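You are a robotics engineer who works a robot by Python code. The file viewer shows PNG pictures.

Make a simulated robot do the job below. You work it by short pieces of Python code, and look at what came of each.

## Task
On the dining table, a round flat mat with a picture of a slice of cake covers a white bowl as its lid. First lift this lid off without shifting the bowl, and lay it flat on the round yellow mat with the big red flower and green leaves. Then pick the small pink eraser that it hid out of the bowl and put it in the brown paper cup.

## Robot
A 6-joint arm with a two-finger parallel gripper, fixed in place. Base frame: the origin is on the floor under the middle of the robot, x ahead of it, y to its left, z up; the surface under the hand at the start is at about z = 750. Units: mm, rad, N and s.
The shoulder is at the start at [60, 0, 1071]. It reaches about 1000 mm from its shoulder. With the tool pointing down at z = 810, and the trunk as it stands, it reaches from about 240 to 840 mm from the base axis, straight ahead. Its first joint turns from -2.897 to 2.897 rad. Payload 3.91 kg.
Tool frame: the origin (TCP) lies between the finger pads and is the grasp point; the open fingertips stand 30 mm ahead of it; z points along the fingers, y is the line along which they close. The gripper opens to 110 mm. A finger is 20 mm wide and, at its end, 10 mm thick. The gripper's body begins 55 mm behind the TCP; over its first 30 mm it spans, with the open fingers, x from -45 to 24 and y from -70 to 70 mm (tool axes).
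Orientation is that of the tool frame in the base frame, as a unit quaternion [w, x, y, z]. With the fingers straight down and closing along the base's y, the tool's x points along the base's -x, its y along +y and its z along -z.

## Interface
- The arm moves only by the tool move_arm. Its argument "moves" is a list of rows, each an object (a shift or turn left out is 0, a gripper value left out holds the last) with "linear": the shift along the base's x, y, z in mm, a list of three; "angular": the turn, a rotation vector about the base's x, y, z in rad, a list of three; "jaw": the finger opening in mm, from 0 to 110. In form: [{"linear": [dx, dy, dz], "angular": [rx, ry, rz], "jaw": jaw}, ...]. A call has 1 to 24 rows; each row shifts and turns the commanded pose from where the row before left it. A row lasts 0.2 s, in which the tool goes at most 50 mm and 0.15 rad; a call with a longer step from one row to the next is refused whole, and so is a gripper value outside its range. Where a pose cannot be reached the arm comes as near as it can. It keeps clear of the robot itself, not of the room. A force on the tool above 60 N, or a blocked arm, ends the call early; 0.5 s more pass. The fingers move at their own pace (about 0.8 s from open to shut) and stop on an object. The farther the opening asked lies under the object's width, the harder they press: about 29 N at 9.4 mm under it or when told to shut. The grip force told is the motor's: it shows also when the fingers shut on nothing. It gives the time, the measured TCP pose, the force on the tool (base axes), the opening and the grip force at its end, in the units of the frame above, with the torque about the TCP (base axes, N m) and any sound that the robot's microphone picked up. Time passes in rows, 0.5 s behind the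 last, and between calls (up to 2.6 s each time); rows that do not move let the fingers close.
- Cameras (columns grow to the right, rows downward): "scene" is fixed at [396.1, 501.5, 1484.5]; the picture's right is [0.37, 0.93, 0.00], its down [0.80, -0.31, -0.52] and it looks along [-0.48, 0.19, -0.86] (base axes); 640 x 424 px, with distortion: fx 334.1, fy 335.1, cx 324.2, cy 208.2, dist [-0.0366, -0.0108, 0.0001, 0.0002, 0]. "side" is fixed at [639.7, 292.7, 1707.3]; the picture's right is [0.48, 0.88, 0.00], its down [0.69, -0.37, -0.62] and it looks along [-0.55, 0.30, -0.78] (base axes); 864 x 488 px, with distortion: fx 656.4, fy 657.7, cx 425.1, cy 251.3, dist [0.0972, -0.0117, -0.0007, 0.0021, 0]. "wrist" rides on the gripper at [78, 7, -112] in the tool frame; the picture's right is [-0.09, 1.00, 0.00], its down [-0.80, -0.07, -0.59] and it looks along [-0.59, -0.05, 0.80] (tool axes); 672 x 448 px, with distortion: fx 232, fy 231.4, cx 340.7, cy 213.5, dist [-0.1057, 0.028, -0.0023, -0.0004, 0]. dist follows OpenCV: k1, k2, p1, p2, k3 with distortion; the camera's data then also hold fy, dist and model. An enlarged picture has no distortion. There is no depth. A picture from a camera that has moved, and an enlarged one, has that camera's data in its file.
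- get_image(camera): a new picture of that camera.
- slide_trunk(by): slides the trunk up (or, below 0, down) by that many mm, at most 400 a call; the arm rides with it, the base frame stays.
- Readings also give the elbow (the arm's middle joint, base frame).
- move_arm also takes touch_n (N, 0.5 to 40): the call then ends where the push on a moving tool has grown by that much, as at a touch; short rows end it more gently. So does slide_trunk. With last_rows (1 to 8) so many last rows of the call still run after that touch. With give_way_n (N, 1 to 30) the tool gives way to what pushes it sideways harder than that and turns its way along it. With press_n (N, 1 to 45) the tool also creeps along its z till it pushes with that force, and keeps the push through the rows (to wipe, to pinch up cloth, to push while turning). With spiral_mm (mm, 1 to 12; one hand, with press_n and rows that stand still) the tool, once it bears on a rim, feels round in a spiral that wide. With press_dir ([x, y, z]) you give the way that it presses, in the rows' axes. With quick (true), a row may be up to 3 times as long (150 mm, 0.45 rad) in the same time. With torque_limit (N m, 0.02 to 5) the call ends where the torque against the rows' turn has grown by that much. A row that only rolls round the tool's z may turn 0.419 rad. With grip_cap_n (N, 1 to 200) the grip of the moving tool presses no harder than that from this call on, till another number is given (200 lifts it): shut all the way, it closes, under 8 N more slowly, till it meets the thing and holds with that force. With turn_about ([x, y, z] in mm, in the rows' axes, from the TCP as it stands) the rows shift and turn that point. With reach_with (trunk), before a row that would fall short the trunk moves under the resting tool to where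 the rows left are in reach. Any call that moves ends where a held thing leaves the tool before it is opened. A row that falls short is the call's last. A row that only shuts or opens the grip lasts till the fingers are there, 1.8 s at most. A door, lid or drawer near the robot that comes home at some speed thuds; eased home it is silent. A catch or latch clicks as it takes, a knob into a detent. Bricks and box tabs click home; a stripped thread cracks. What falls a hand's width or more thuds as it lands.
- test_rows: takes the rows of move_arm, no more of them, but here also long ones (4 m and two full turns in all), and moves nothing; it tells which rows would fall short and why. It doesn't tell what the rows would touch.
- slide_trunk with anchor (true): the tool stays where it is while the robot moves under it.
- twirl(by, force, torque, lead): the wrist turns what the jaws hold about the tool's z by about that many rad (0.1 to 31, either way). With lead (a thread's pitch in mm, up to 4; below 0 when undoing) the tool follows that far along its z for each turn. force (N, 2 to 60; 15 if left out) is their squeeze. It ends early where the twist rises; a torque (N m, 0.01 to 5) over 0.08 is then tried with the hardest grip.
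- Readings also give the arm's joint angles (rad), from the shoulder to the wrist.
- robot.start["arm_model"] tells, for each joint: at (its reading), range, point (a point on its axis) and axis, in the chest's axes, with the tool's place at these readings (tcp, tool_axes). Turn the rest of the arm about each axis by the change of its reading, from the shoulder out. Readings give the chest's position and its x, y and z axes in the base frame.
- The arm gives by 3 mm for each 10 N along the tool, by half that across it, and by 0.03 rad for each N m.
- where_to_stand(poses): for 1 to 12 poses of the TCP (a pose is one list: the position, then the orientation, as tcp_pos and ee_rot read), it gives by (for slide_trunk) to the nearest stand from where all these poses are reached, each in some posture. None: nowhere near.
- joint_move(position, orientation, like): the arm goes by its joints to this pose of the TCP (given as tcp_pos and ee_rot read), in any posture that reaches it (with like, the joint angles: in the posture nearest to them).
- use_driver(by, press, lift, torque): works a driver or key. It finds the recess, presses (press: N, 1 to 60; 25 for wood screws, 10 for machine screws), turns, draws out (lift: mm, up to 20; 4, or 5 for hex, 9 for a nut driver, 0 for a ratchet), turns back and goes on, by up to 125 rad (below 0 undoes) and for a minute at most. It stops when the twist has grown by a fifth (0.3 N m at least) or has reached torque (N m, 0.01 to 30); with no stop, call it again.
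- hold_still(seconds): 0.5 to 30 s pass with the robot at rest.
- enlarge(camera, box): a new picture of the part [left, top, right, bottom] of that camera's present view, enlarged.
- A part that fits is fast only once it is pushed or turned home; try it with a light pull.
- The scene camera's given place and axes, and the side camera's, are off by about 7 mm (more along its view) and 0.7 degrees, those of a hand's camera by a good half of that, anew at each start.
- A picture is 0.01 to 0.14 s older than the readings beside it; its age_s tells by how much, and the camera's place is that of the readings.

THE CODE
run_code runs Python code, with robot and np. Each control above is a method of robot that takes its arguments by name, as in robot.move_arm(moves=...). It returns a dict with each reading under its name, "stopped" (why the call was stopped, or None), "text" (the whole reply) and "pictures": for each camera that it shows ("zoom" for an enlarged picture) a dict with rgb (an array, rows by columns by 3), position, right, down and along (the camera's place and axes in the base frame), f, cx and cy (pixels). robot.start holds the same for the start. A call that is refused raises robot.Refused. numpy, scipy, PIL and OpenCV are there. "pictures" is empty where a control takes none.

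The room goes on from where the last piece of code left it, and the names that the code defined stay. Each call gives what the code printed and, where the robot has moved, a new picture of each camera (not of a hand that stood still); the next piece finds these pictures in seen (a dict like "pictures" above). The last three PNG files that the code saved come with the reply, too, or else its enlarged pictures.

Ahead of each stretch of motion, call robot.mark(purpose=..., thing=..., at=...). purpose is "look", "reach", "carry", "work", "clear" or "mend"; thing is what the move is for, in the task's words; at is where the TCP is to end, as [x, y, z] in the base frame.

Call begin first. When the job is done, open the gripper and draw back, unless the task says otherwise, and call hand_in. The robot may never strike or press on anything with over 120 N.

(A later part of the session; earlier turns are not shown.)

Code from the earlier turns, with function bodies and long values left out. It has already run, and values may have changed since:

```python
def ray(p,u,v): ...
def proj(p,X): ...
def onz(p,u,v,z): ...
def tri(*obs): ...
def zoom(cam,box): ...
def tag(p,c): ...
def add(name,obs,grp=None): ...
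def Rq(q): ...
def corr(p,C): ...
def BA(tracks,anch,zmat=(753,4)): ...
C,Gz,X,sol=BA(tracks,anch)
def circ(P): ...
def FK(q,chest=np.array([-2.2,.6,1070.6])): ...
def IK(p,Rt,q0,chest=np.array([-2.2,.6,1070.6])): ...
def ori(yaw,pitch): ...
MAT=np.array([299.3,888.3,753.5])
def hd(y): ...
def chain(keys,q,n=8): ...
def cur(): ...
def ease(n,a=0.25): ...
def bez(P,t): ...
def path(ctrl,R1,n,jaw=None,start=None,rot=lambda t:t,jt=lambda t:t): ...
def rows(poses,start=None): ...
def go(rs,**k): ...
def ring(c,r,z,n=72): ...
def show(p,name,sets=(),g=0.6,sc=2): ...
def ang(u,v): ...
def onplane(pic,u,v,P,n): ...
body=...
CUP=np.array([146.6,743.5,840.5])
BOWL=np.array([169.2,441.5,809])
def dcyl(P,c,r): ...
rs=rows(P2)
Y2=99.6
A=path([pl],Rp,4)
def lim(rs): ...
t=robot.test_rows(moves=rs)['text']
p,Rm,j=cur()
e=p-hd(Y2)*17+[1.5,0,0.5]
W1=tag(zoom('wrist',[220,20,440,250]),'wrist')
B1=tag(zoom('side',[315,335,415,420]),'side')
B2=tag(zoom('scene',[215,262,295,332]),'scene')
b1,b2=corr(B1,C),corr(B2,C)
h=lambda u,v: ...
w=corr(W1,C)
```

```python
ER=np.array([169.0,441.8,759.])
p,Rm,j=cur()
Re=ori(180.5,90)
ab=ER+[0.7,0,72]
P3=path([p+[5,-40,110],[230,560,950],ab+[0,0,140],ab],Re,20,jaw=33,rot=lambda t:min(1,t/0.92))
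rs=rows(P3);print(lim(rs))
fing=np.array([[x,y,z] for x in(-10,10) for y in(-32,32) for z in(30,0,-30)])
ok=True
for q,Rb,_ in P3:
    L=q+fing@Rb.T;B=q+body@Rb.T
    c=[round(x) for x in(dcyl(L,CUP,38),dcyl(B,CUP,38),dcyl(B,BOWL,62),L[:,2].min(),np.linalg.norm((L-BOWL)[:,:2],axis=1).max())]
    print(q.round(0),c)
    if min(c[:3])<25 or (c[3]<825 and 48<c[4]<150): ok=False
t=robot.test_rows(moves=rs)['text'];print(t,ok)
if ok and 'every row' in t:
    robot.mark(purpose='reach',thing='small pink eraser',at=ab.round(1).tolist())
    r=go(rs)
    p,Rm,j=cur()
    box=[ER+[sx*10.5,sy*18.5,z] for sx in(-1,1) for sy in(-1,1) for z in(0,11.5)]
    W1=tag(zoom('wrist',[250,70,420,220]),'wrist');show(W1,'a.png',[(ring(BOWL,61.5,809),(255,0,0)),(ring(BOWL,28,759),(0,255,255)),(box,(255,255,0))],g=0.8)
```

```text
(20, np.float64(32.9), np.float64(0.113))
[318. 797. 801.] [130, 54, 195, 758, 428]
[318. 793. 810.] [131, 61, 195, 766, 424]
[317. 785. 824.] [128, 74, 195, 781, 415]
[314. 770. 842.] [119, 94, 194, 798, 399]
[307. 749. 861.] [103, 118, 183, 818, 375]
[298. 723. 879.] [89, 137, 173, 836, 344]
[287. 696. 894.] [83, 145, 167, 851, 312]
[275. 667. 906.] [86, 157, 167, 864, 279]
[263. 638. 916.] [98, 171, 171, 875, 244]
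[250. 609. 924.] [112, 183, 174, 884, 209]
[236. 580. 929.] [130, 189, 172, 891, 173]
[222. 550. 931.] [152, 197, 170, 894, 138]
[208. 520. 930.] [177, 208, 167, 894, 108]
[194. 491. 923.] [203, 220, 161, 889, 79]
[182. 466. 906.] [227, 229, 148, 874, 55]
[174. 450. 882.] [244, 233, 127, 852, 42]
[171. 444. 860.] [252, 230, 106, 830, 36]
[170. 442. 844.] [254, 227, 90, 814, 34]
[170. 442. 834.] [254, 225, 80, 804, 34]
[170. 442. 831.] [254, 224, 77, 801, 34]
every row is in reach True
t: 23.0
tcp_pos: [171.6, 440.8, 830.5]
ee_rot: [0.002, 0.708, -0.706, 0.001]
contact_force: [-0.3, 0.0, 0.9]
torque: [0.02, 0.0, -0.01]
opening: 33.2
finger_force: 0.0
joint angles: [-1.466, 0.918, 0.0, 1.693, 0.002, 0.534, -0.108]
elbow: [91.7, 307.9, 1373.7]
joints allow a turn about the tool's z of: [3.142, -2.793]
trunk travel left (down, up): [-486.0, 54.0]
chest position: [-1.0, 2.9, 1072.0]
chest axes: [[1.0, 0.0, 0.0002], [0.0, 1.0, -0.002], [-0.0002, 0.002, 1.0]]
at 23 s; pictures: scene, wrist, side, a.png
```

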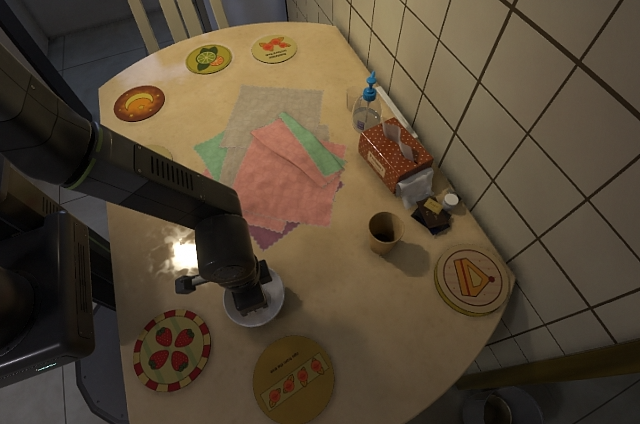

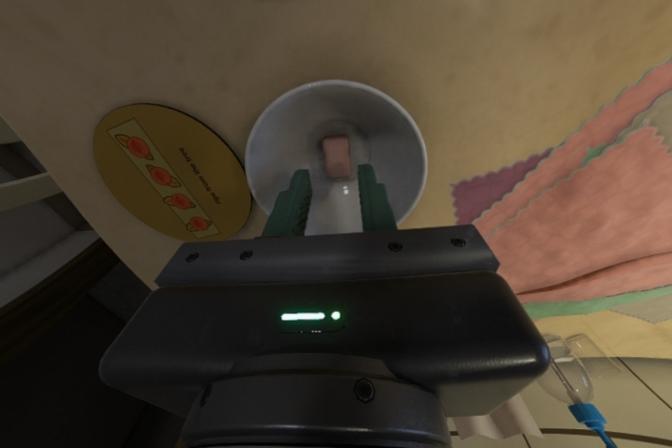

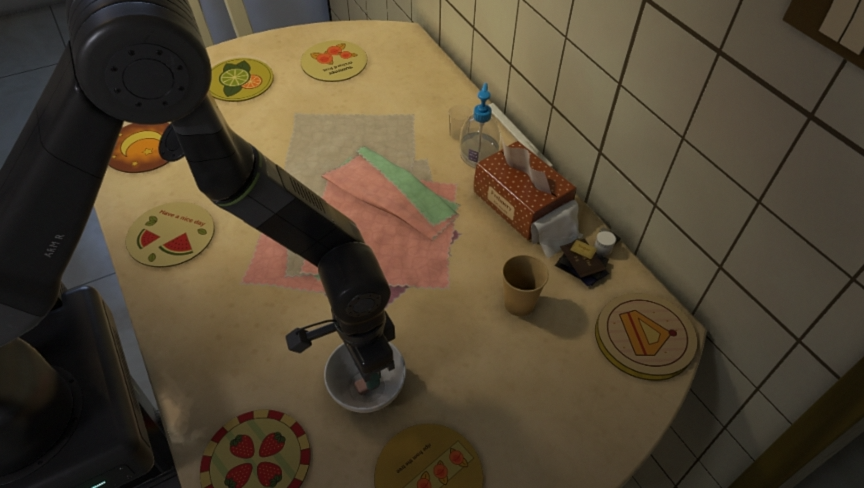

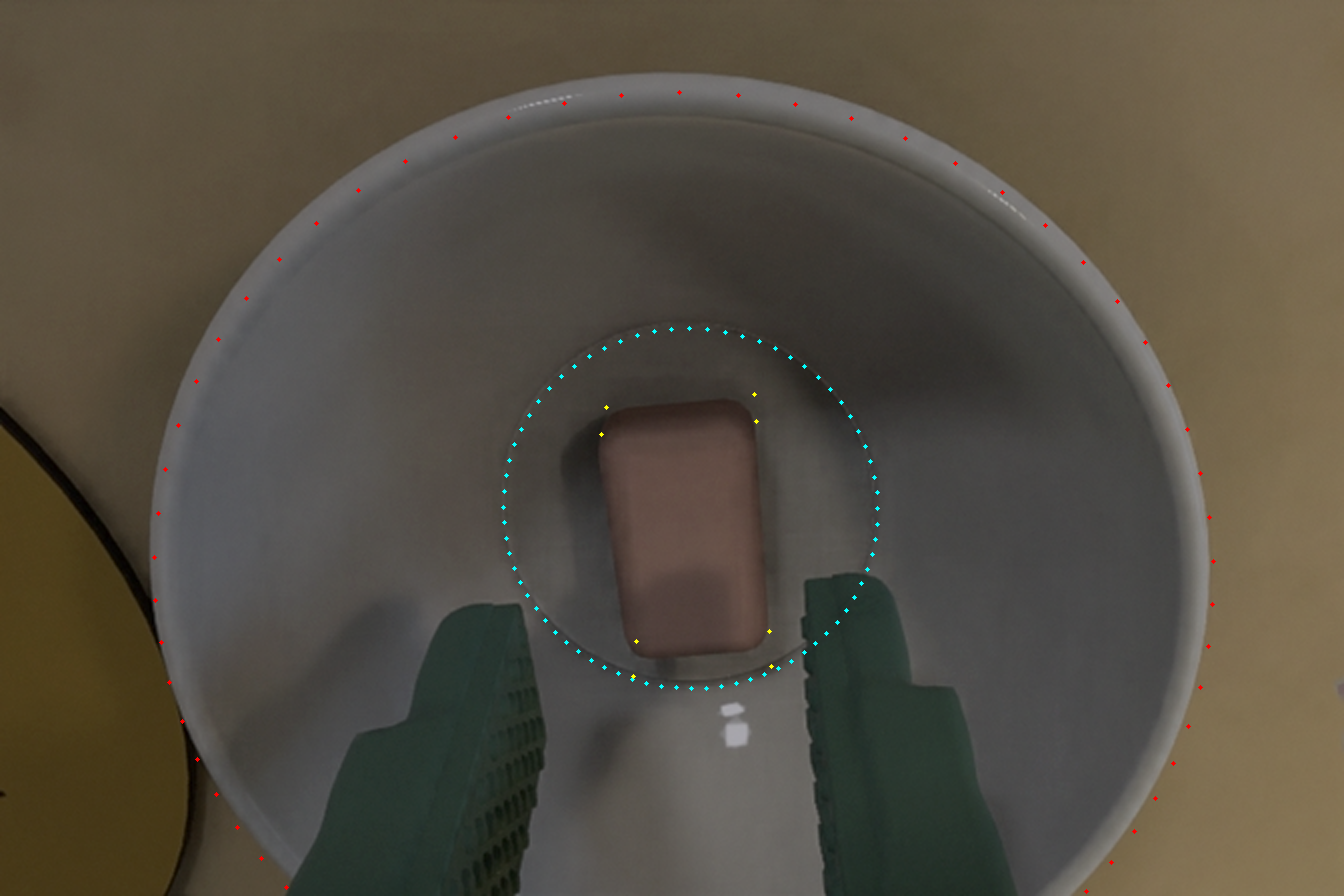

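```python
g=np.array([170.0,441.0,791.0])
robot.mark(purpose='reach',thing='small pink eraser',at=g.tolist())
r=go(rows(path([g],Re,7)),touch_n=5)
if not r['stopped'] and np.linalg.norm(cur()[0]-g)<3:
    r=go([{'jaw':13},{'jaw':13}])
W1=tag(zoom('wrist',[270,120,400,230]),'wrist');show(W1,'a.png',g=0.7,sc=1)
S2=tag(zoom('side',[480,230,720,400]),'side');show(S2,'b.png',[(ring(MAT,78.5,754),(0,255,255)),(ring(CUP,37.5,840.5,36),(255,0,0))],g=0.7,sc=2)
```

```text
t: 25.2
tcp_pos: [169.1, 441.8, 792.1]
ee_rot: [-0.002, 0.71, -0.704, 0.0]
contact_force: [-0.1, -0.1, 1.0]
torque: [0.0, 0.0, 0.0]
opening: 33.2
finger_force: 0.1
joint angles: [-1.473, 1.007, 0.0, 1.688, -0.005, 0.442, -0.105]
elbow: [97.1, 335.3, 1342.8]
joints allow a turn about the tool's z of: [3.142, -2.793]
trunk travel left (down, up): [-486.0, 54.0]
chest position: [-1.0, 2.9, 1072.0]
chest axes: [[1.0, 0.0, 0.0002], [0.0, 1.0, -0.002], [-0.0002, 0.002, 1.0]]
t: 26.2
tcp_pos: [168.7, 440.8, 791.4]
ee_rot: [-0.002, 0.71, -0.704, 0.001]
contact_force: [-0.3, 0.5, -0.4]
mean force: [-0.12, -0.27, 0.19]
torque: [0.03, 0.0, 0.0]
opening: 21.0
finger_force: 23.4
joint angles: [-1.473, 1.005, 0.0, 1.688, -0.005, 0.443, -0.103]
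elbow: [97.1, 335.3, 1342.8]
joints allow a turn about the tool's z of: [3.142, -2.793]
trunk travel left (down, up): [-486.0, 54.0]
chest position: [-1.1, 2.9, 1072.0]
chest axes: [[1.0, 0.0, 0.0003], [0.0, 1.0, -0.002], [-0.0003, 0.002, 1.0]]
at 26 s; pictures: scene, wrist, side, a.png, b.png
```

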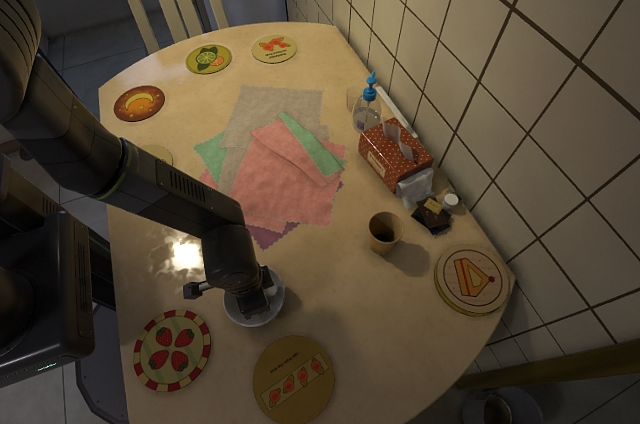

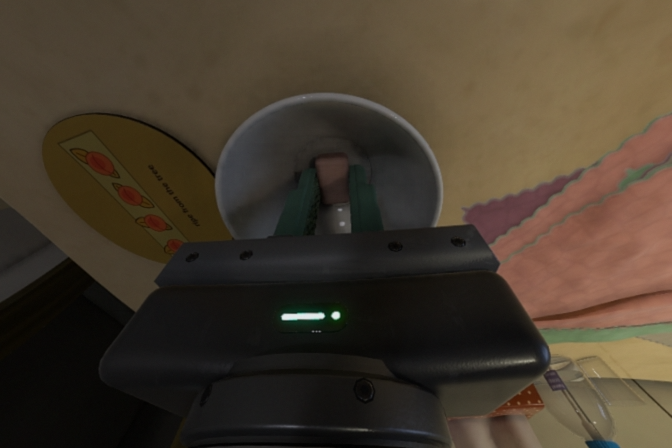

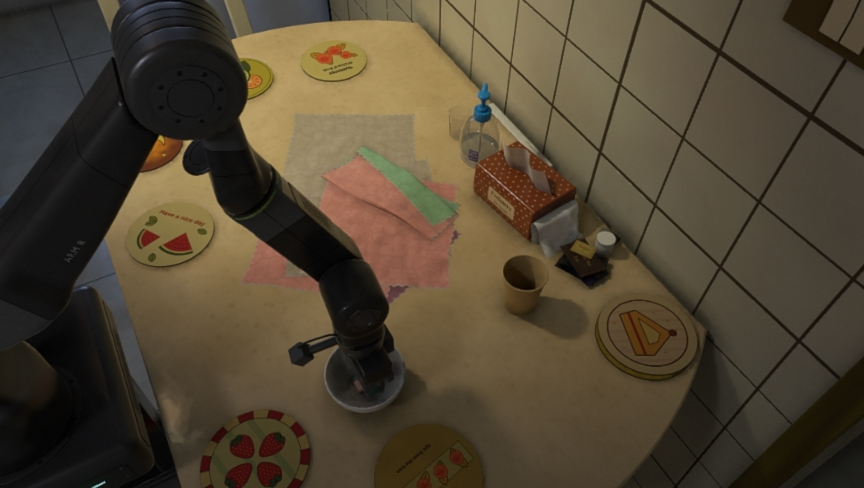

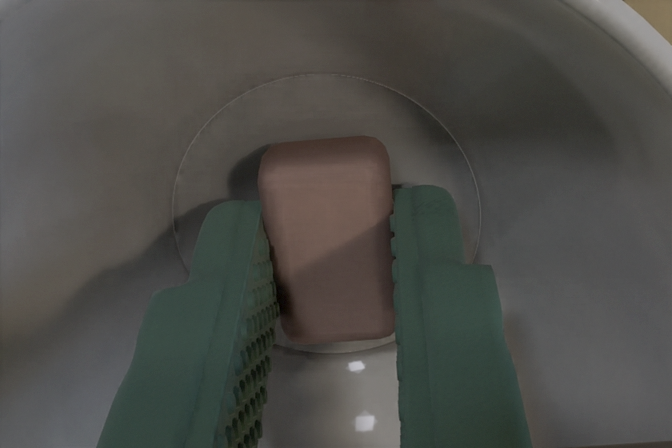

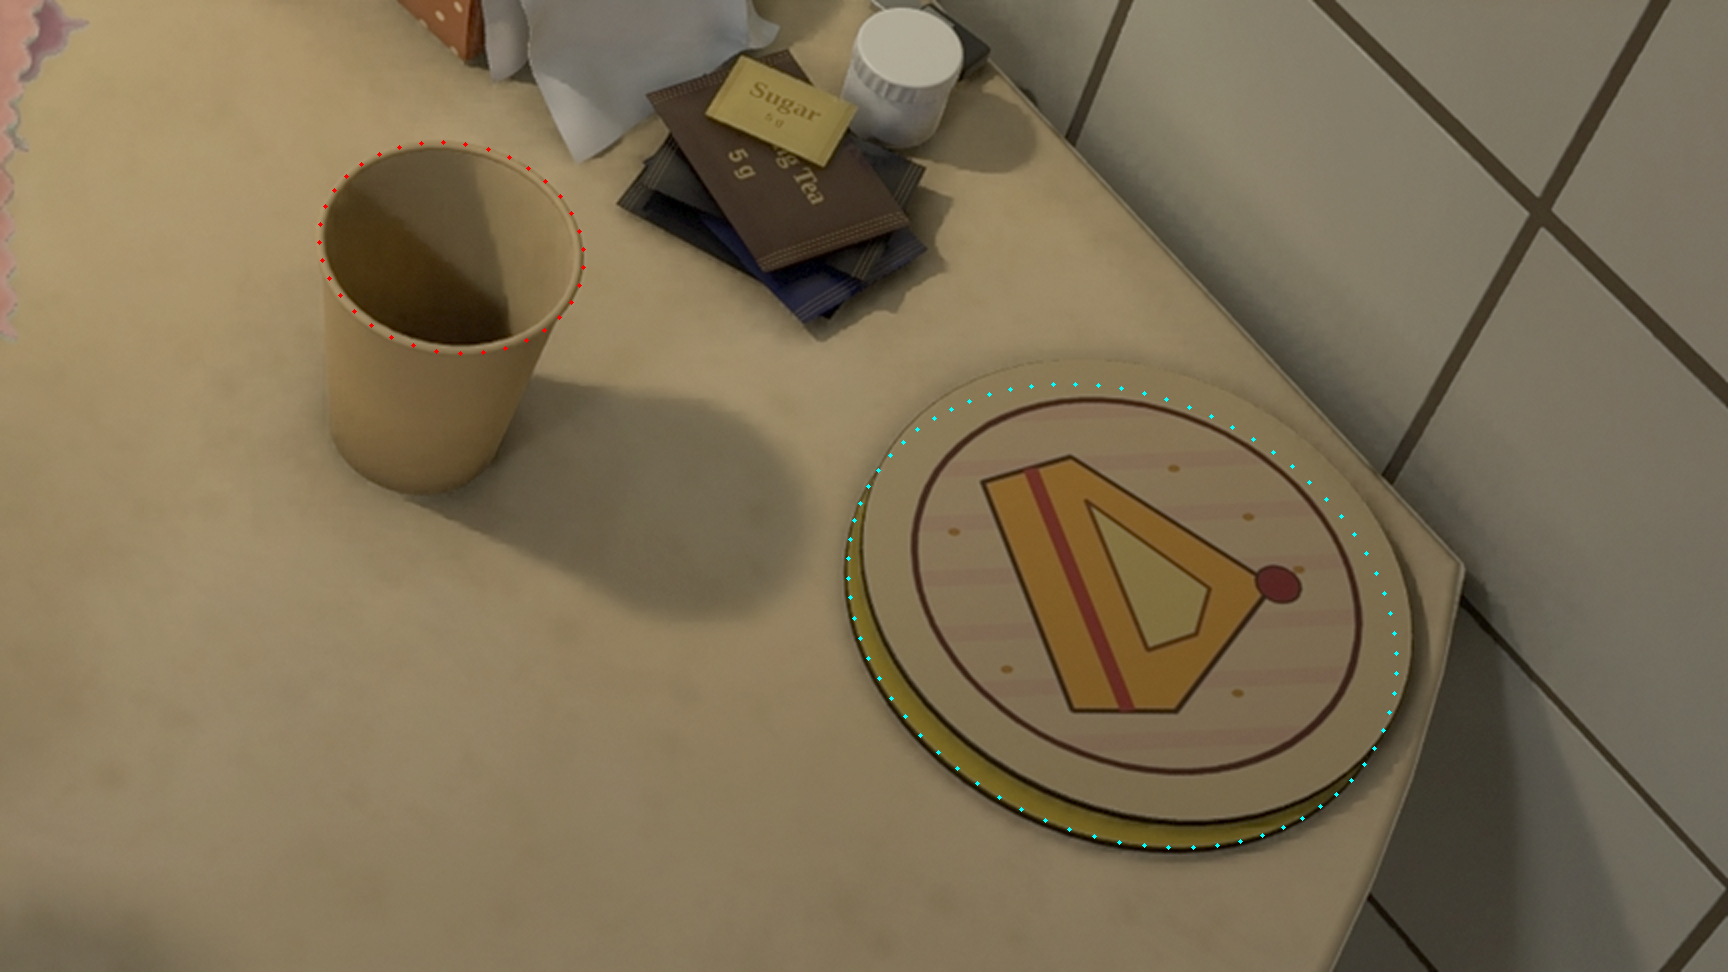

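```python
p,Rm,j=cur()
w=corr(W1,C)
for uv in[(232,201),(196,238),(188,279),(156,292),(130,355),(98,445),(425,185),(458,215),(462,261),(492,267),(510,360),(528,440)]:
    print(uv,(Rm.T@(onplane(w,*uv,p+Rm[:,0]*9,Rm[:,0])-p)).round(1))
Rc=ori(180,90)
oc=CUP+[2.5,0,42]
P4=path([p+[0,0,130],[165,520,930],oc+[0,-30,70],oc],Rc,17)
rs=rows(P4);print(lim(rs))
held=np.array([[x,y,z] for x in(-19,19) for y in(-26,26) for z in(33,0)])
ok=True
for q,Rb,_ in P4:
    L=q+held@Rb.T
    c=[round(x) for x in(dcyl(L,CUP,38),L[:,2].min(),np.linalg.norm((L-BOWL)[:,:2],axis=1).max())];print(q.round(0),c)
    if c[0]<8 or (c[1]<822 and c[2]>45): ok=False
t=robot.test_rows(moves=rs+[{'linear':[0,0,-60]}])['text'];print(t,ok)
if ok and 'every row' in t:
    robot.mark(purpose='carry',thing='small pink eraser',at=oc.round(1).tolist())
    r=go(rs)
    W1=tag(zoom('wrist',[250,100,420,235]),'wrist');show(W1,'a.png',[(ring(CUP,37.5,840.5,36),(255,0,0))],g=0.6)
```

```text
(232, 201) [  9.  -16.5  29.4]
(196, 238) [  9.  -20.9  16.4]
(188, 279) [  9.  -20.1   3.1]
(156, 292) [  9.  -24.4  -0.1]
(130, 355) [  9.  -25.  -16.4]
(98, 445) [  9.  -24.9 -34.9]
(425, 185) [ 9.  16.9 29.9]
(458, 215) [ 9.  21.5 17.7]
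(462, 261) [ 9.  20.8  2.6]
(492, 267) [ 9.  25.   0.2]
(510, 360) [  9.   24.6 -23.2]
(528, 440) [  9.   24.6 -38.7]
(17, np.float64(31.0), np.float64(0.001))
[169. 441. 795.] [246, 762, 33]
[169. 441. 806.] [245, 773, 33]
[169. 443. 824.] [244, 791, 34]
[168. 449. 849.] [237, 816, 38]
[167. 465. 876.] [222, 843, 50]
[166. 488. 896.] [200, 863, 71]
[164. 515. 910.] [175, 877, 98]
[162. 545. 919.] [149, 886, 127]
[160. 575. 925.] [123, 891, 157]
[158. 606. 927.] [97, 894, 187]
[156. 637. 927.] [74, 894, 218]
[153. 668. 924.] [55, 891, 249]
[151. 698. 917.] [43, 884, 279]
[150. 721. 906.] [33, 873, 302]
[149. 736. 895.] [21, 862, 316]
[149. 742. 886.] [12, 853, 323]
[149. 744. 882.] [9, 850, 324]
every row is in reach True
t: 30.0
tcp_pos: [150.3, 745.3, 883.7]
ee_rot: [0.002, 0.708, -0.707, 0.0]
contact_force: [0.3, 1.6, -0.4]
torque: [0.02, -0.02, -0.04]
opening: 21.0
finger_force: 23.2
joint angles: [-1.536, 1.335, 0.0, 0.463, 0.005, 1.344, -0.037]
elbow: [75.8, 408.6, 1220.3]
joints allow a turn about the tool's z of: [2.967, -2.967]
trunk travel left (down, up): [-486.0, 54.0]
chest position: [-0.1, 3.7, 1070.9]
chest axes: [[1.0, 0.0, 0.0003], [0.0, 1.0, -0.0029], [-0.0003, 0.0029, 1.0]]
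at 30 s; pictures: scene, wrist, side, a.png
```

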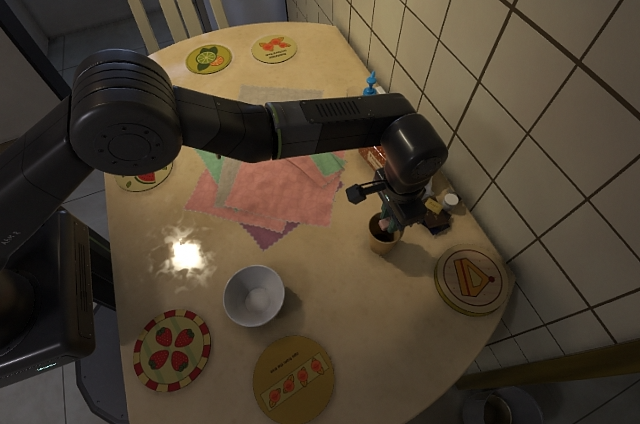

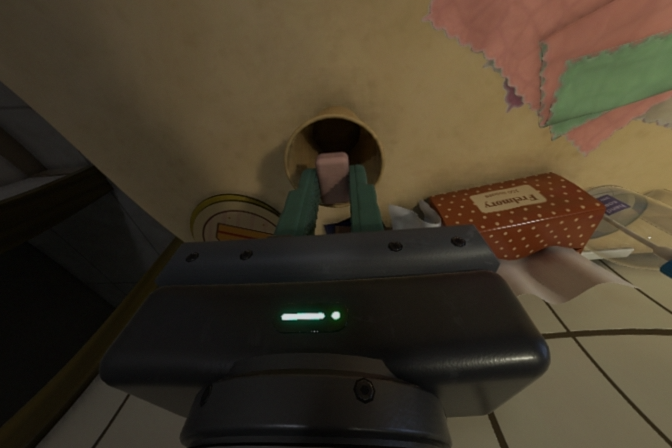

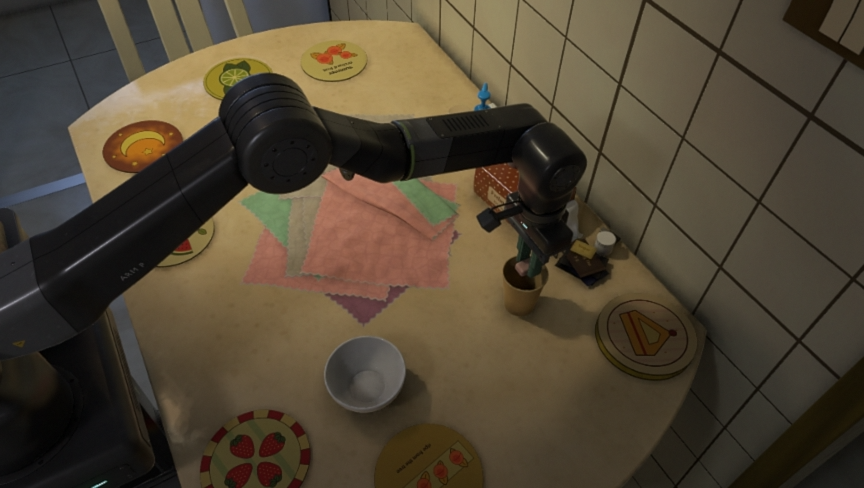

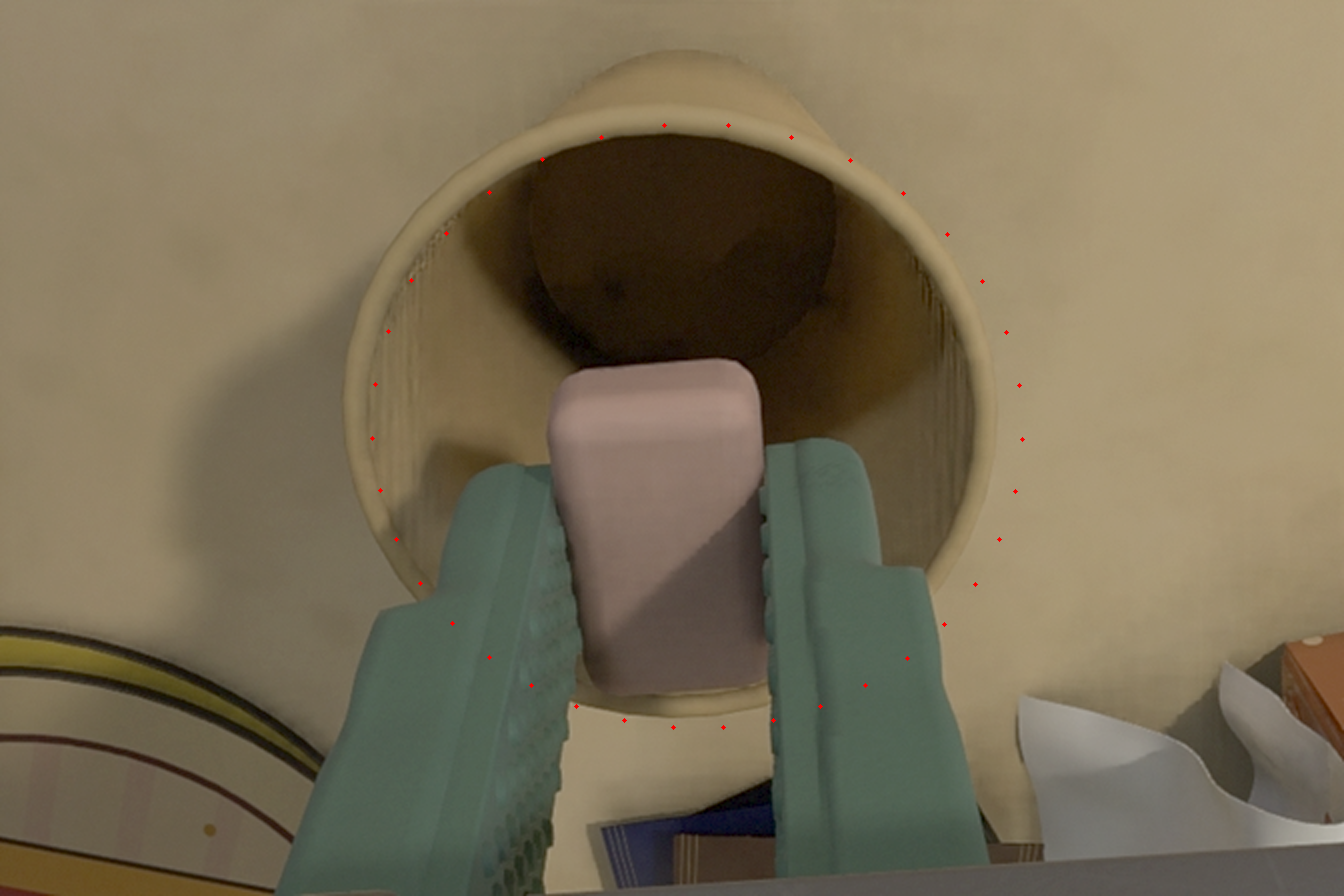

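```python
w=corr(W1,C);p,Rm,j=cur()
for z in(838,839.5,841):
    print(z,'outer',circ([onz(w,*h(u,v),z) for u,v in[(343,410),(670,103),(997,410),(680,717),(412,215),(925,215)]]),'inner',circ([onz(w,*h(u,v),z) for u,v in[(370,410),(670,135),(973,410),(690,696)]])[:2])
for z in(752,756,760): print(z,circ([onz(w,*h(u,v),z) for u,v in[(530,225),(836,205),(590,342),(790,325)]]))
print(Rm.T@(onplane(w,*h(657,455),p+Rm[:,2]*30,Rm[:,2])-p))
```

```text
838 outer (array([149.6, 742.4]), np.float64(38.2), array([-0.1, -0.1, -0.2,  0.1,  0.1,  0.2])) inner (array([149.5, 742.4]), np.float64(35.0))
839.5 outer (array([149.5, 741.7]), np.float64(37.8), array([-0.1, -0.1, -0.2,  0.1,  0.1,  0.2])) inner (array([149.4, 741.7]), np.float64(34.7))
841 outer (array([149.4, 741. ]), np.float64(37.5), array([-0.1, -0.1, -0.2,  0.1,  0.1,  0.2])) inner (array([149.3, 741. ]), np.float64(34.4))
752 (array([149.7, 742.2]), np.float64(25.1), array([-0.2,  0.2,  0.3, -0.3]))
756 (array([149.5, 741. ]), np.float64(24.7), array([-0.2,  0.2,  0.3, -0.3]))
760 (array([149.3, 739.8]), np.float64(24.3), array([-0.2,  0.2,  0.3, -0.3]))
[ 9.42604421  0.07239448 30.        ]
at 30 s; pictures: none, as the robot has not moved
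```

```python
ic=np.array([149.5,741.7,821.])
robot.mark(purpose='carry',thing='small pink eraser',at=ic.tolist())
e=ic+[0.7,0.6,0.8]
r=go(rows(path([e+[0,0,50],e+[0,0,25],e],Rc,7)))
W1=tag(zoom('wrist',[230,120,440,270]),'wrist');show(W1,'a.png',[(ring(ic,37.8,839.5,36),(255,0,0))],g=0.6)
```

```text
t: 31.7
tcp_pos: [149.8, 741.4, 820.3]
ee_rot: [-0.001, 0.708, -0.706, -0.002]
contact_force: [-0.2, 0.3, 0.2]
torque: [0.01, -0.01, -0.02]
opening: 21.0
finger_force: 22.9
joint angles: [-1.538, 1.403, 0.0, 0.496, 0.002, 1.236, -0.035]
elbow: [75.3, 414.6, 1191.0]
joints allow a turn about the tool's z of: [2.967, -2.967]
trunk travel left (down, up): [-486.0, 54.0]
chest position: [-0.1, 3.8, 1070.9]
chest axes: [[1.0, 0.0, 0.0003], [0.0, 1.0, -0.003], [-0.0003, 0.003, 1.0]]
at 32 s; pictures: scene, wrist, side, a.png
```

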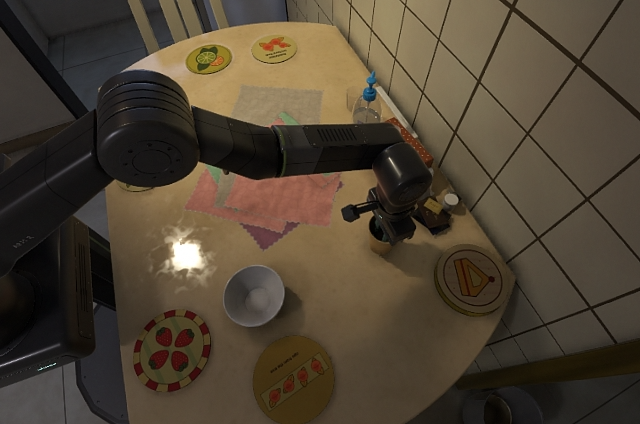

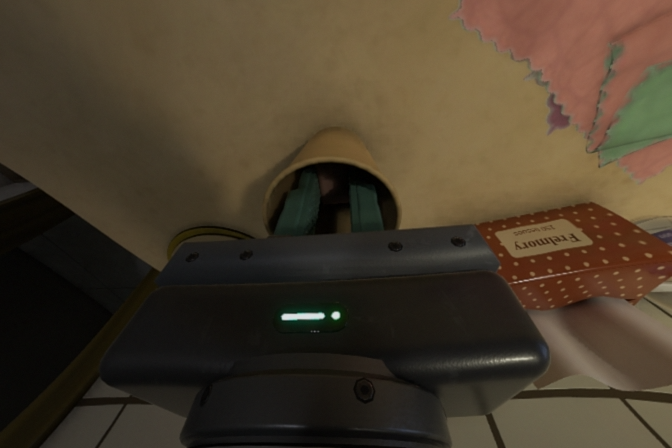

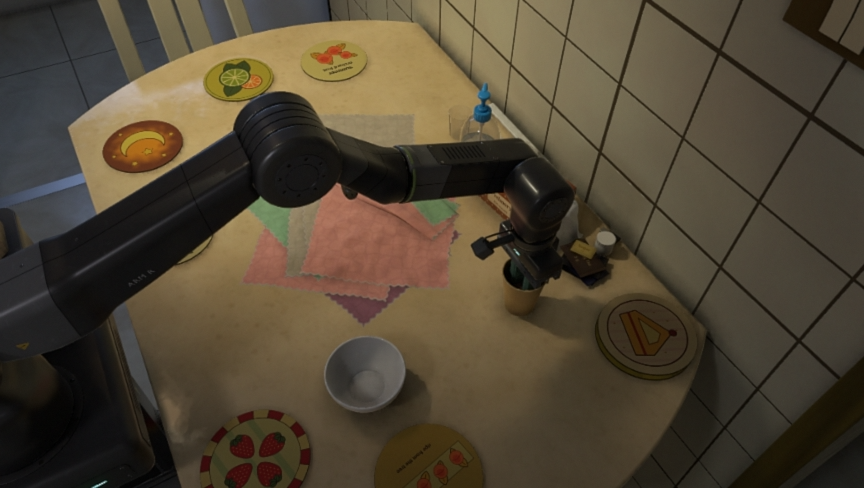

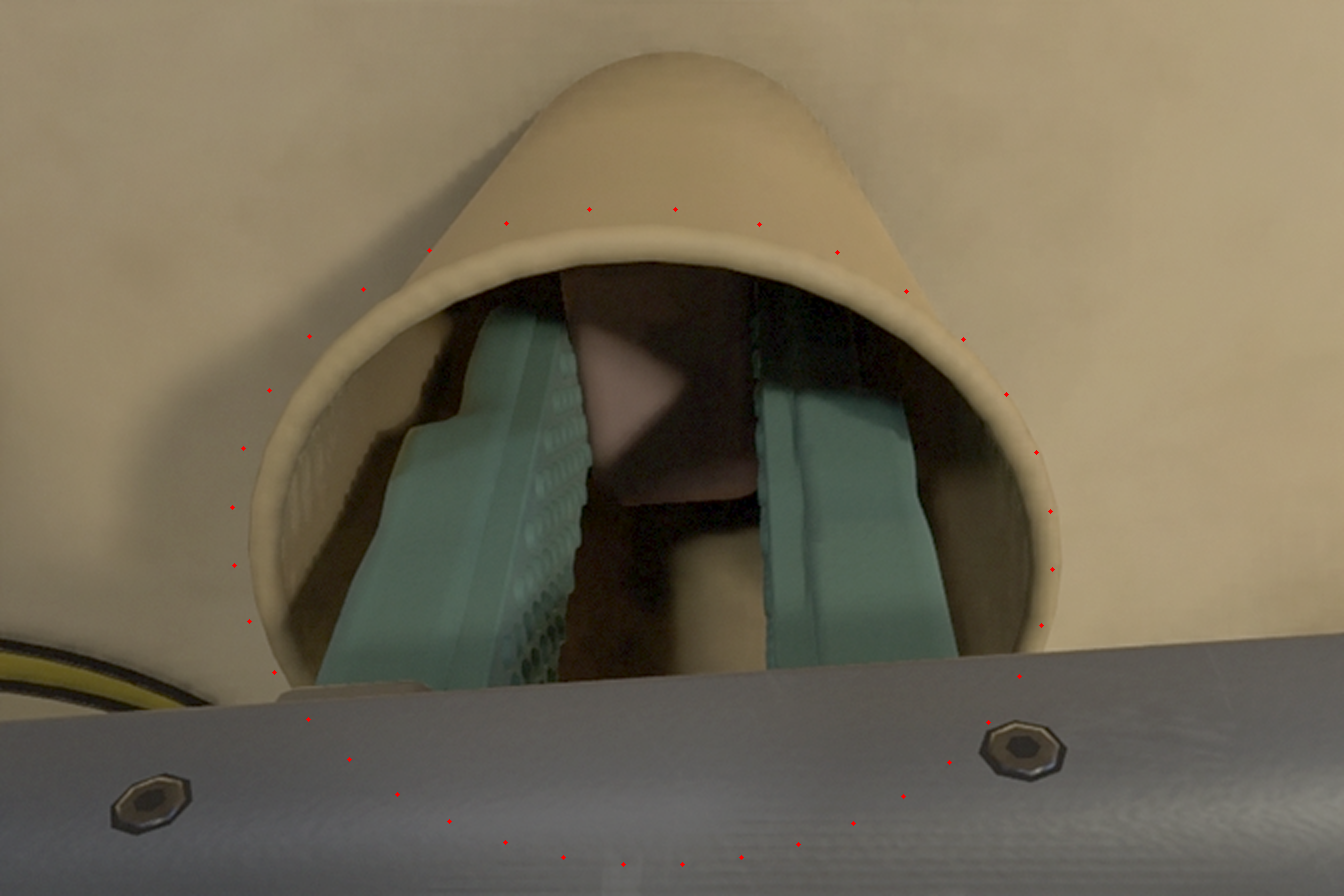

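```python
p,Rm,j=cur()
e=p+[0,-70,130]
robot.mark(purpose='clear',thing='small pink eraser',at=e.round(1).tolist())
r=go([{'jaw':26},{'jaw':26}])
W1=tag(zoom('wrist',[230,120,440,270]),'wrist');show(W1,'a.png',g=0.5,sc=1)
```

```text
t: 32.9
tcp_pos: [150.0, 741.9, 820.5]
ee_rot: [-0.001, 0.708, -0.706, -0.002]
contact_force: [-0.2, 0.2, -0.2]
mean force: [-0.13, -0.04, -0.11]
torque: [0.02, 0.0, -0.03]
opening: 26.1
finger_force: 0.1
joint angles: [-1.538, 1.405, 0.0, 0.492, 0.002, 1.239, -0.035]
elbow: [72.1, 415.7, 1192.9]
joints allow a turn about the tool's z of: [2.967, -2.967]
trunk travel left (down, up): [-486.0, 54.0]
chest position: [-0.1, 3.7, 1070.9]
chest axes: [[1.0, 0.0, 0.0003], [0.0, 1.0, -0.0029], [-0.0003, 0.0029, 1.0]]
at 33 s; pictures: scene, wrist, side, a.png
```

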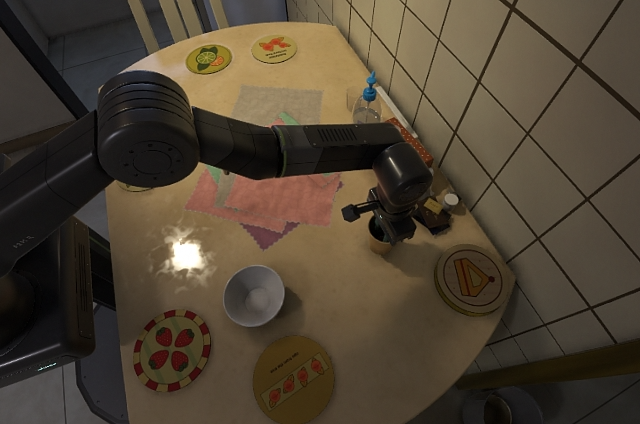

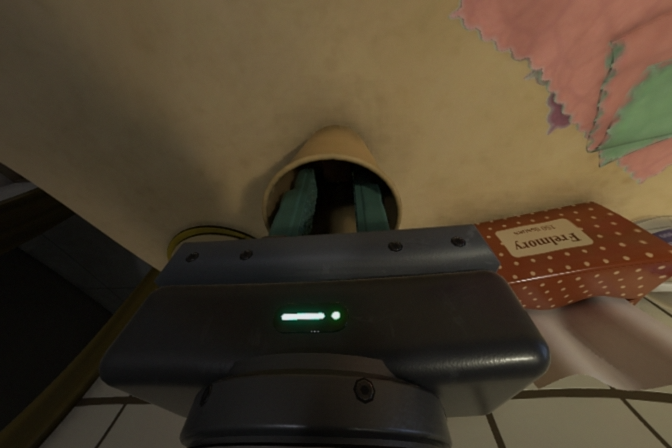

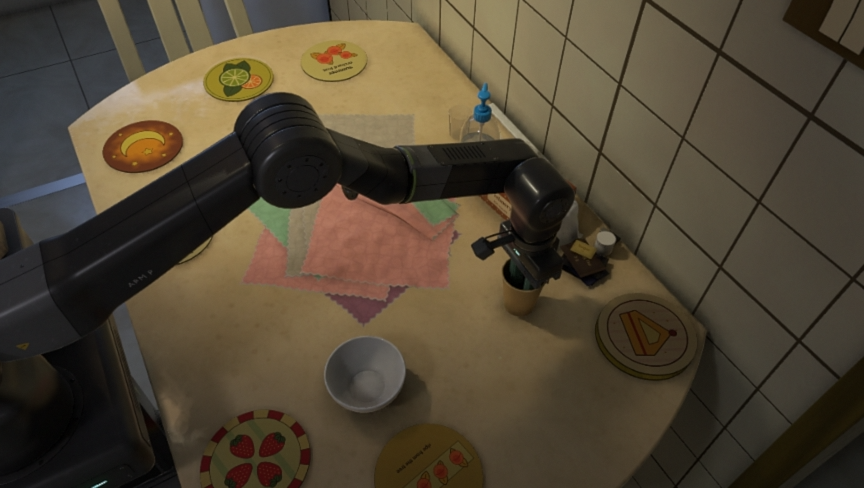

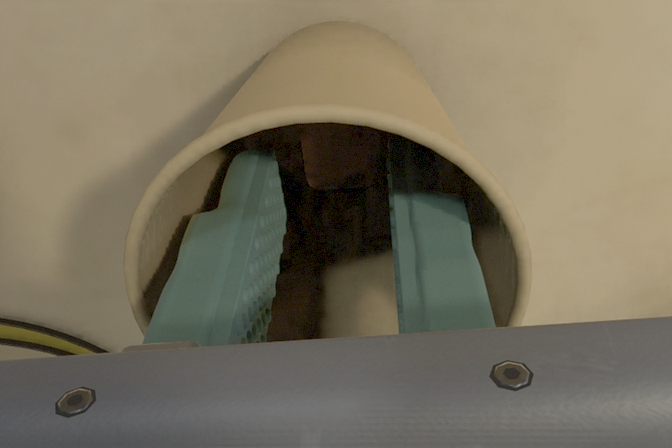

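```python
p,Rm,j=cur()
e=p+[0,-20,160]
P5=path([p+[0,0,70],p+[0,0,110],p+[0,0,135],e],Rm,11)
P5=[(q,Rb,80 if q[2]>910 else None) for q,Rb,_ in P5]
rs=rows(P5);print(lim(rs),[q.round(1).tolist() for q,_,_ in P5])
t=robot.test_rows(moves=rs)['text'];print(t)
if 'every row' in t:
    robot.mark(purpose='clear',thing='brown paper cup',at=e.round(1).tolist())
    r=go(rs)
    W1=tag(zoom('wrist',[285,70,395,160]),'wrist');show(W1,'a.png',g=0.55,sc=1)
    S2=tag(zoom('side',[300,230,720,440]),'side');show(S2,'b.png',[(ring(MAT,78.5,754),(0,255,255)),(ring(CUP,37.5,840.5,24),(255,0,0)),(ring(BOWL,61.5,809,36),(255,0,0))],g=0.7,sc=2)
    S3=tag(zoom('side',[480,230,720,400]),'side')
    print('lid',circ([onz(corr(S3,C),*h(u,v),757.2) for u,v in[(862,545),(1085,360),(1412,630),(1195,821)]]),MAT)
```

```text
(11, np.float64(19.8), np.float64(0.0)) [[150.0, 741.9, 824.1], [150.0, 741.9, 834.9], [150.0, 741.9, 853.0], [150.0, 741.9, 872.8], [150.0, 741.7, 892.6], [150.0, 741.2, 912.4], [150.0, 739.8, 932.2], [150.0, 736.4, 951.7], [150.0, 729.9, 968.5], [150.0, 724.1, 977.6], [150.0, 721.9, 980.5]]
every row is in reach
t: 35.4
tcp_pos: [148.5, 722.1, 982.1]
ee_rot: [-0.002, 0.708, -0.706, -0.002]
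contact_force: [-0.4, -0.4, -0.2]
torque: [0.01, 0.0, 0.03]
opening: 79.7
finger_force: 0.0
joint angles: [-1.538, 1.148, 0.0, 0.576, 0.0, 1.41, -0.035]
elbow: [72.6, 371.9, 1293.2]
joints allow a turn about the tool's z of: [2.967, -2.967]
trunk travel left (down, up): [-486.0, 54.0]
chest position: [-0.1, 3.4, 1070.9]
chest axes: [[1.0, 0.0, 0.0004], [0.0, 1.0, -0.0026], [-0.0004, 0.0026, 1.0]]
lid (array([295.7, 895.7]), np.float64(78.7), array([ 0.1, -0.1,  0.1, -0.1])) [299.3 888.3 753.5]
at 35 s; pictures: scene, wrist, side, a.png, b.png
```

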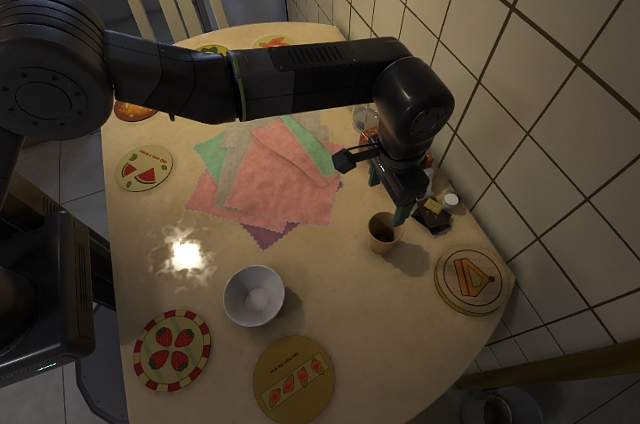

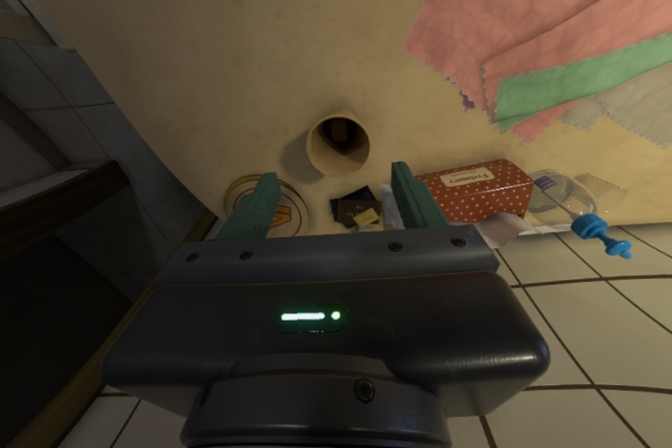

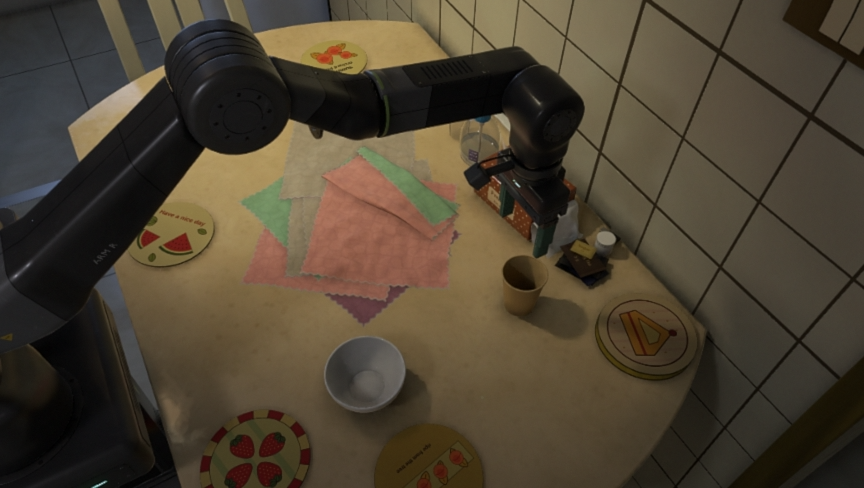

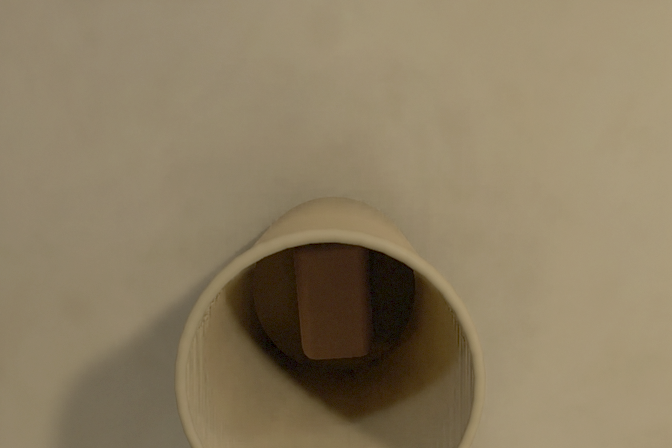

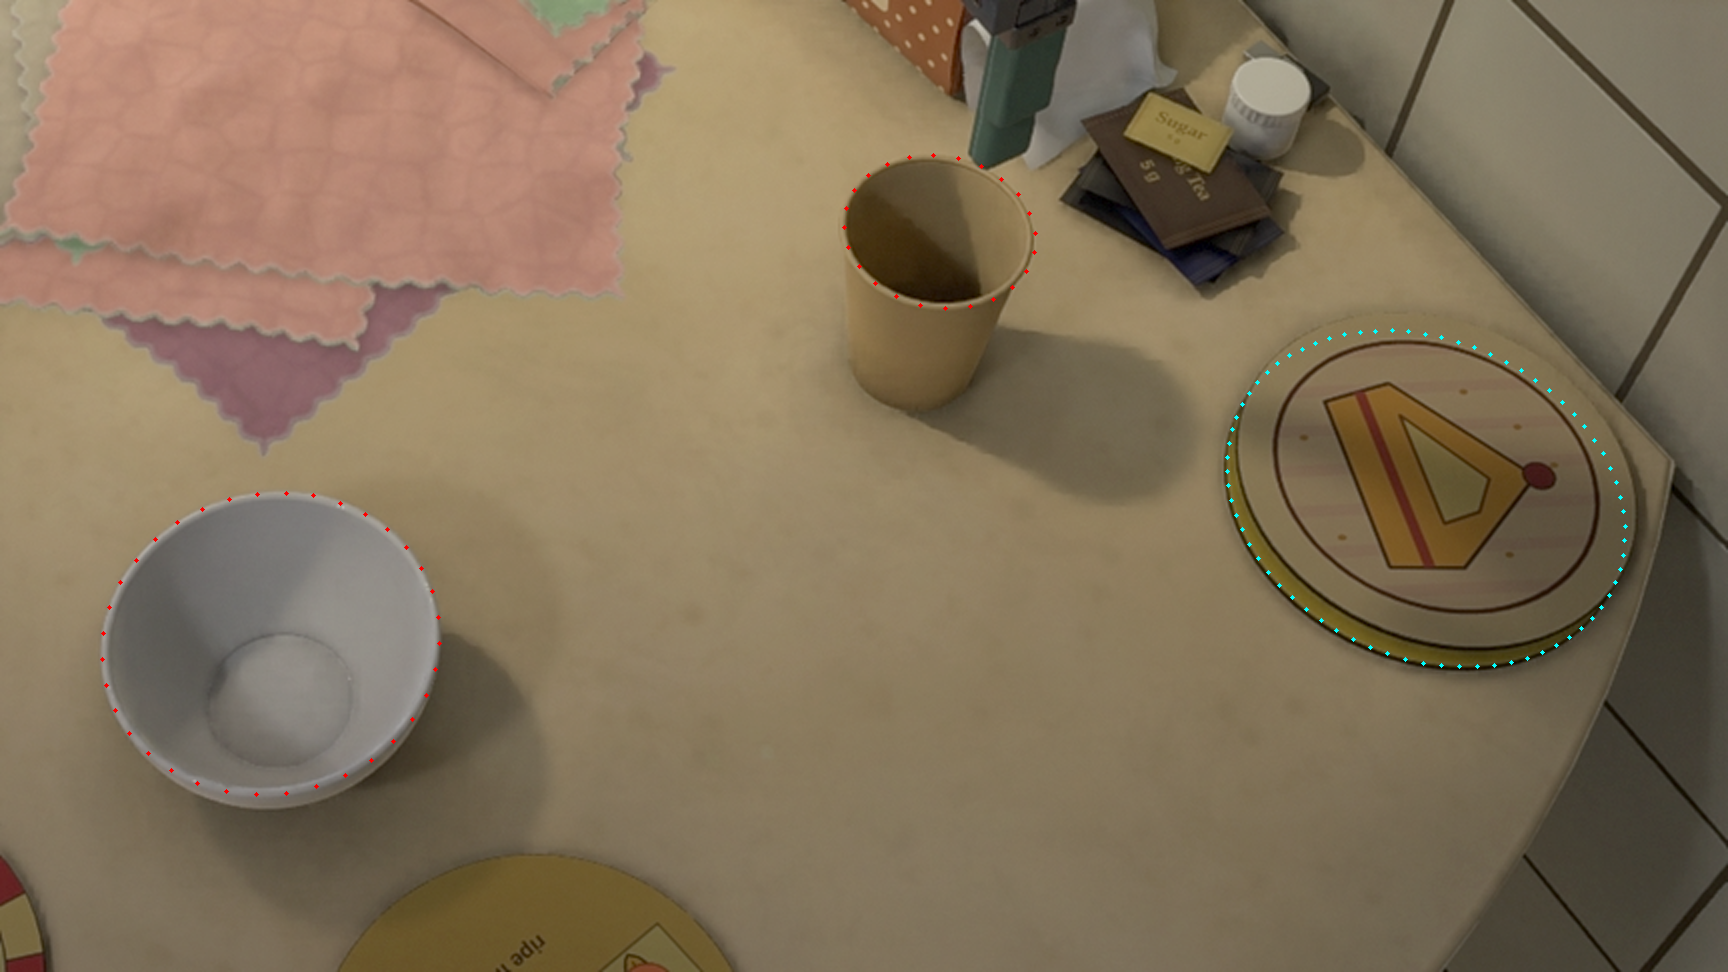

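Request:
hand_in()

```text
Handed in.
```

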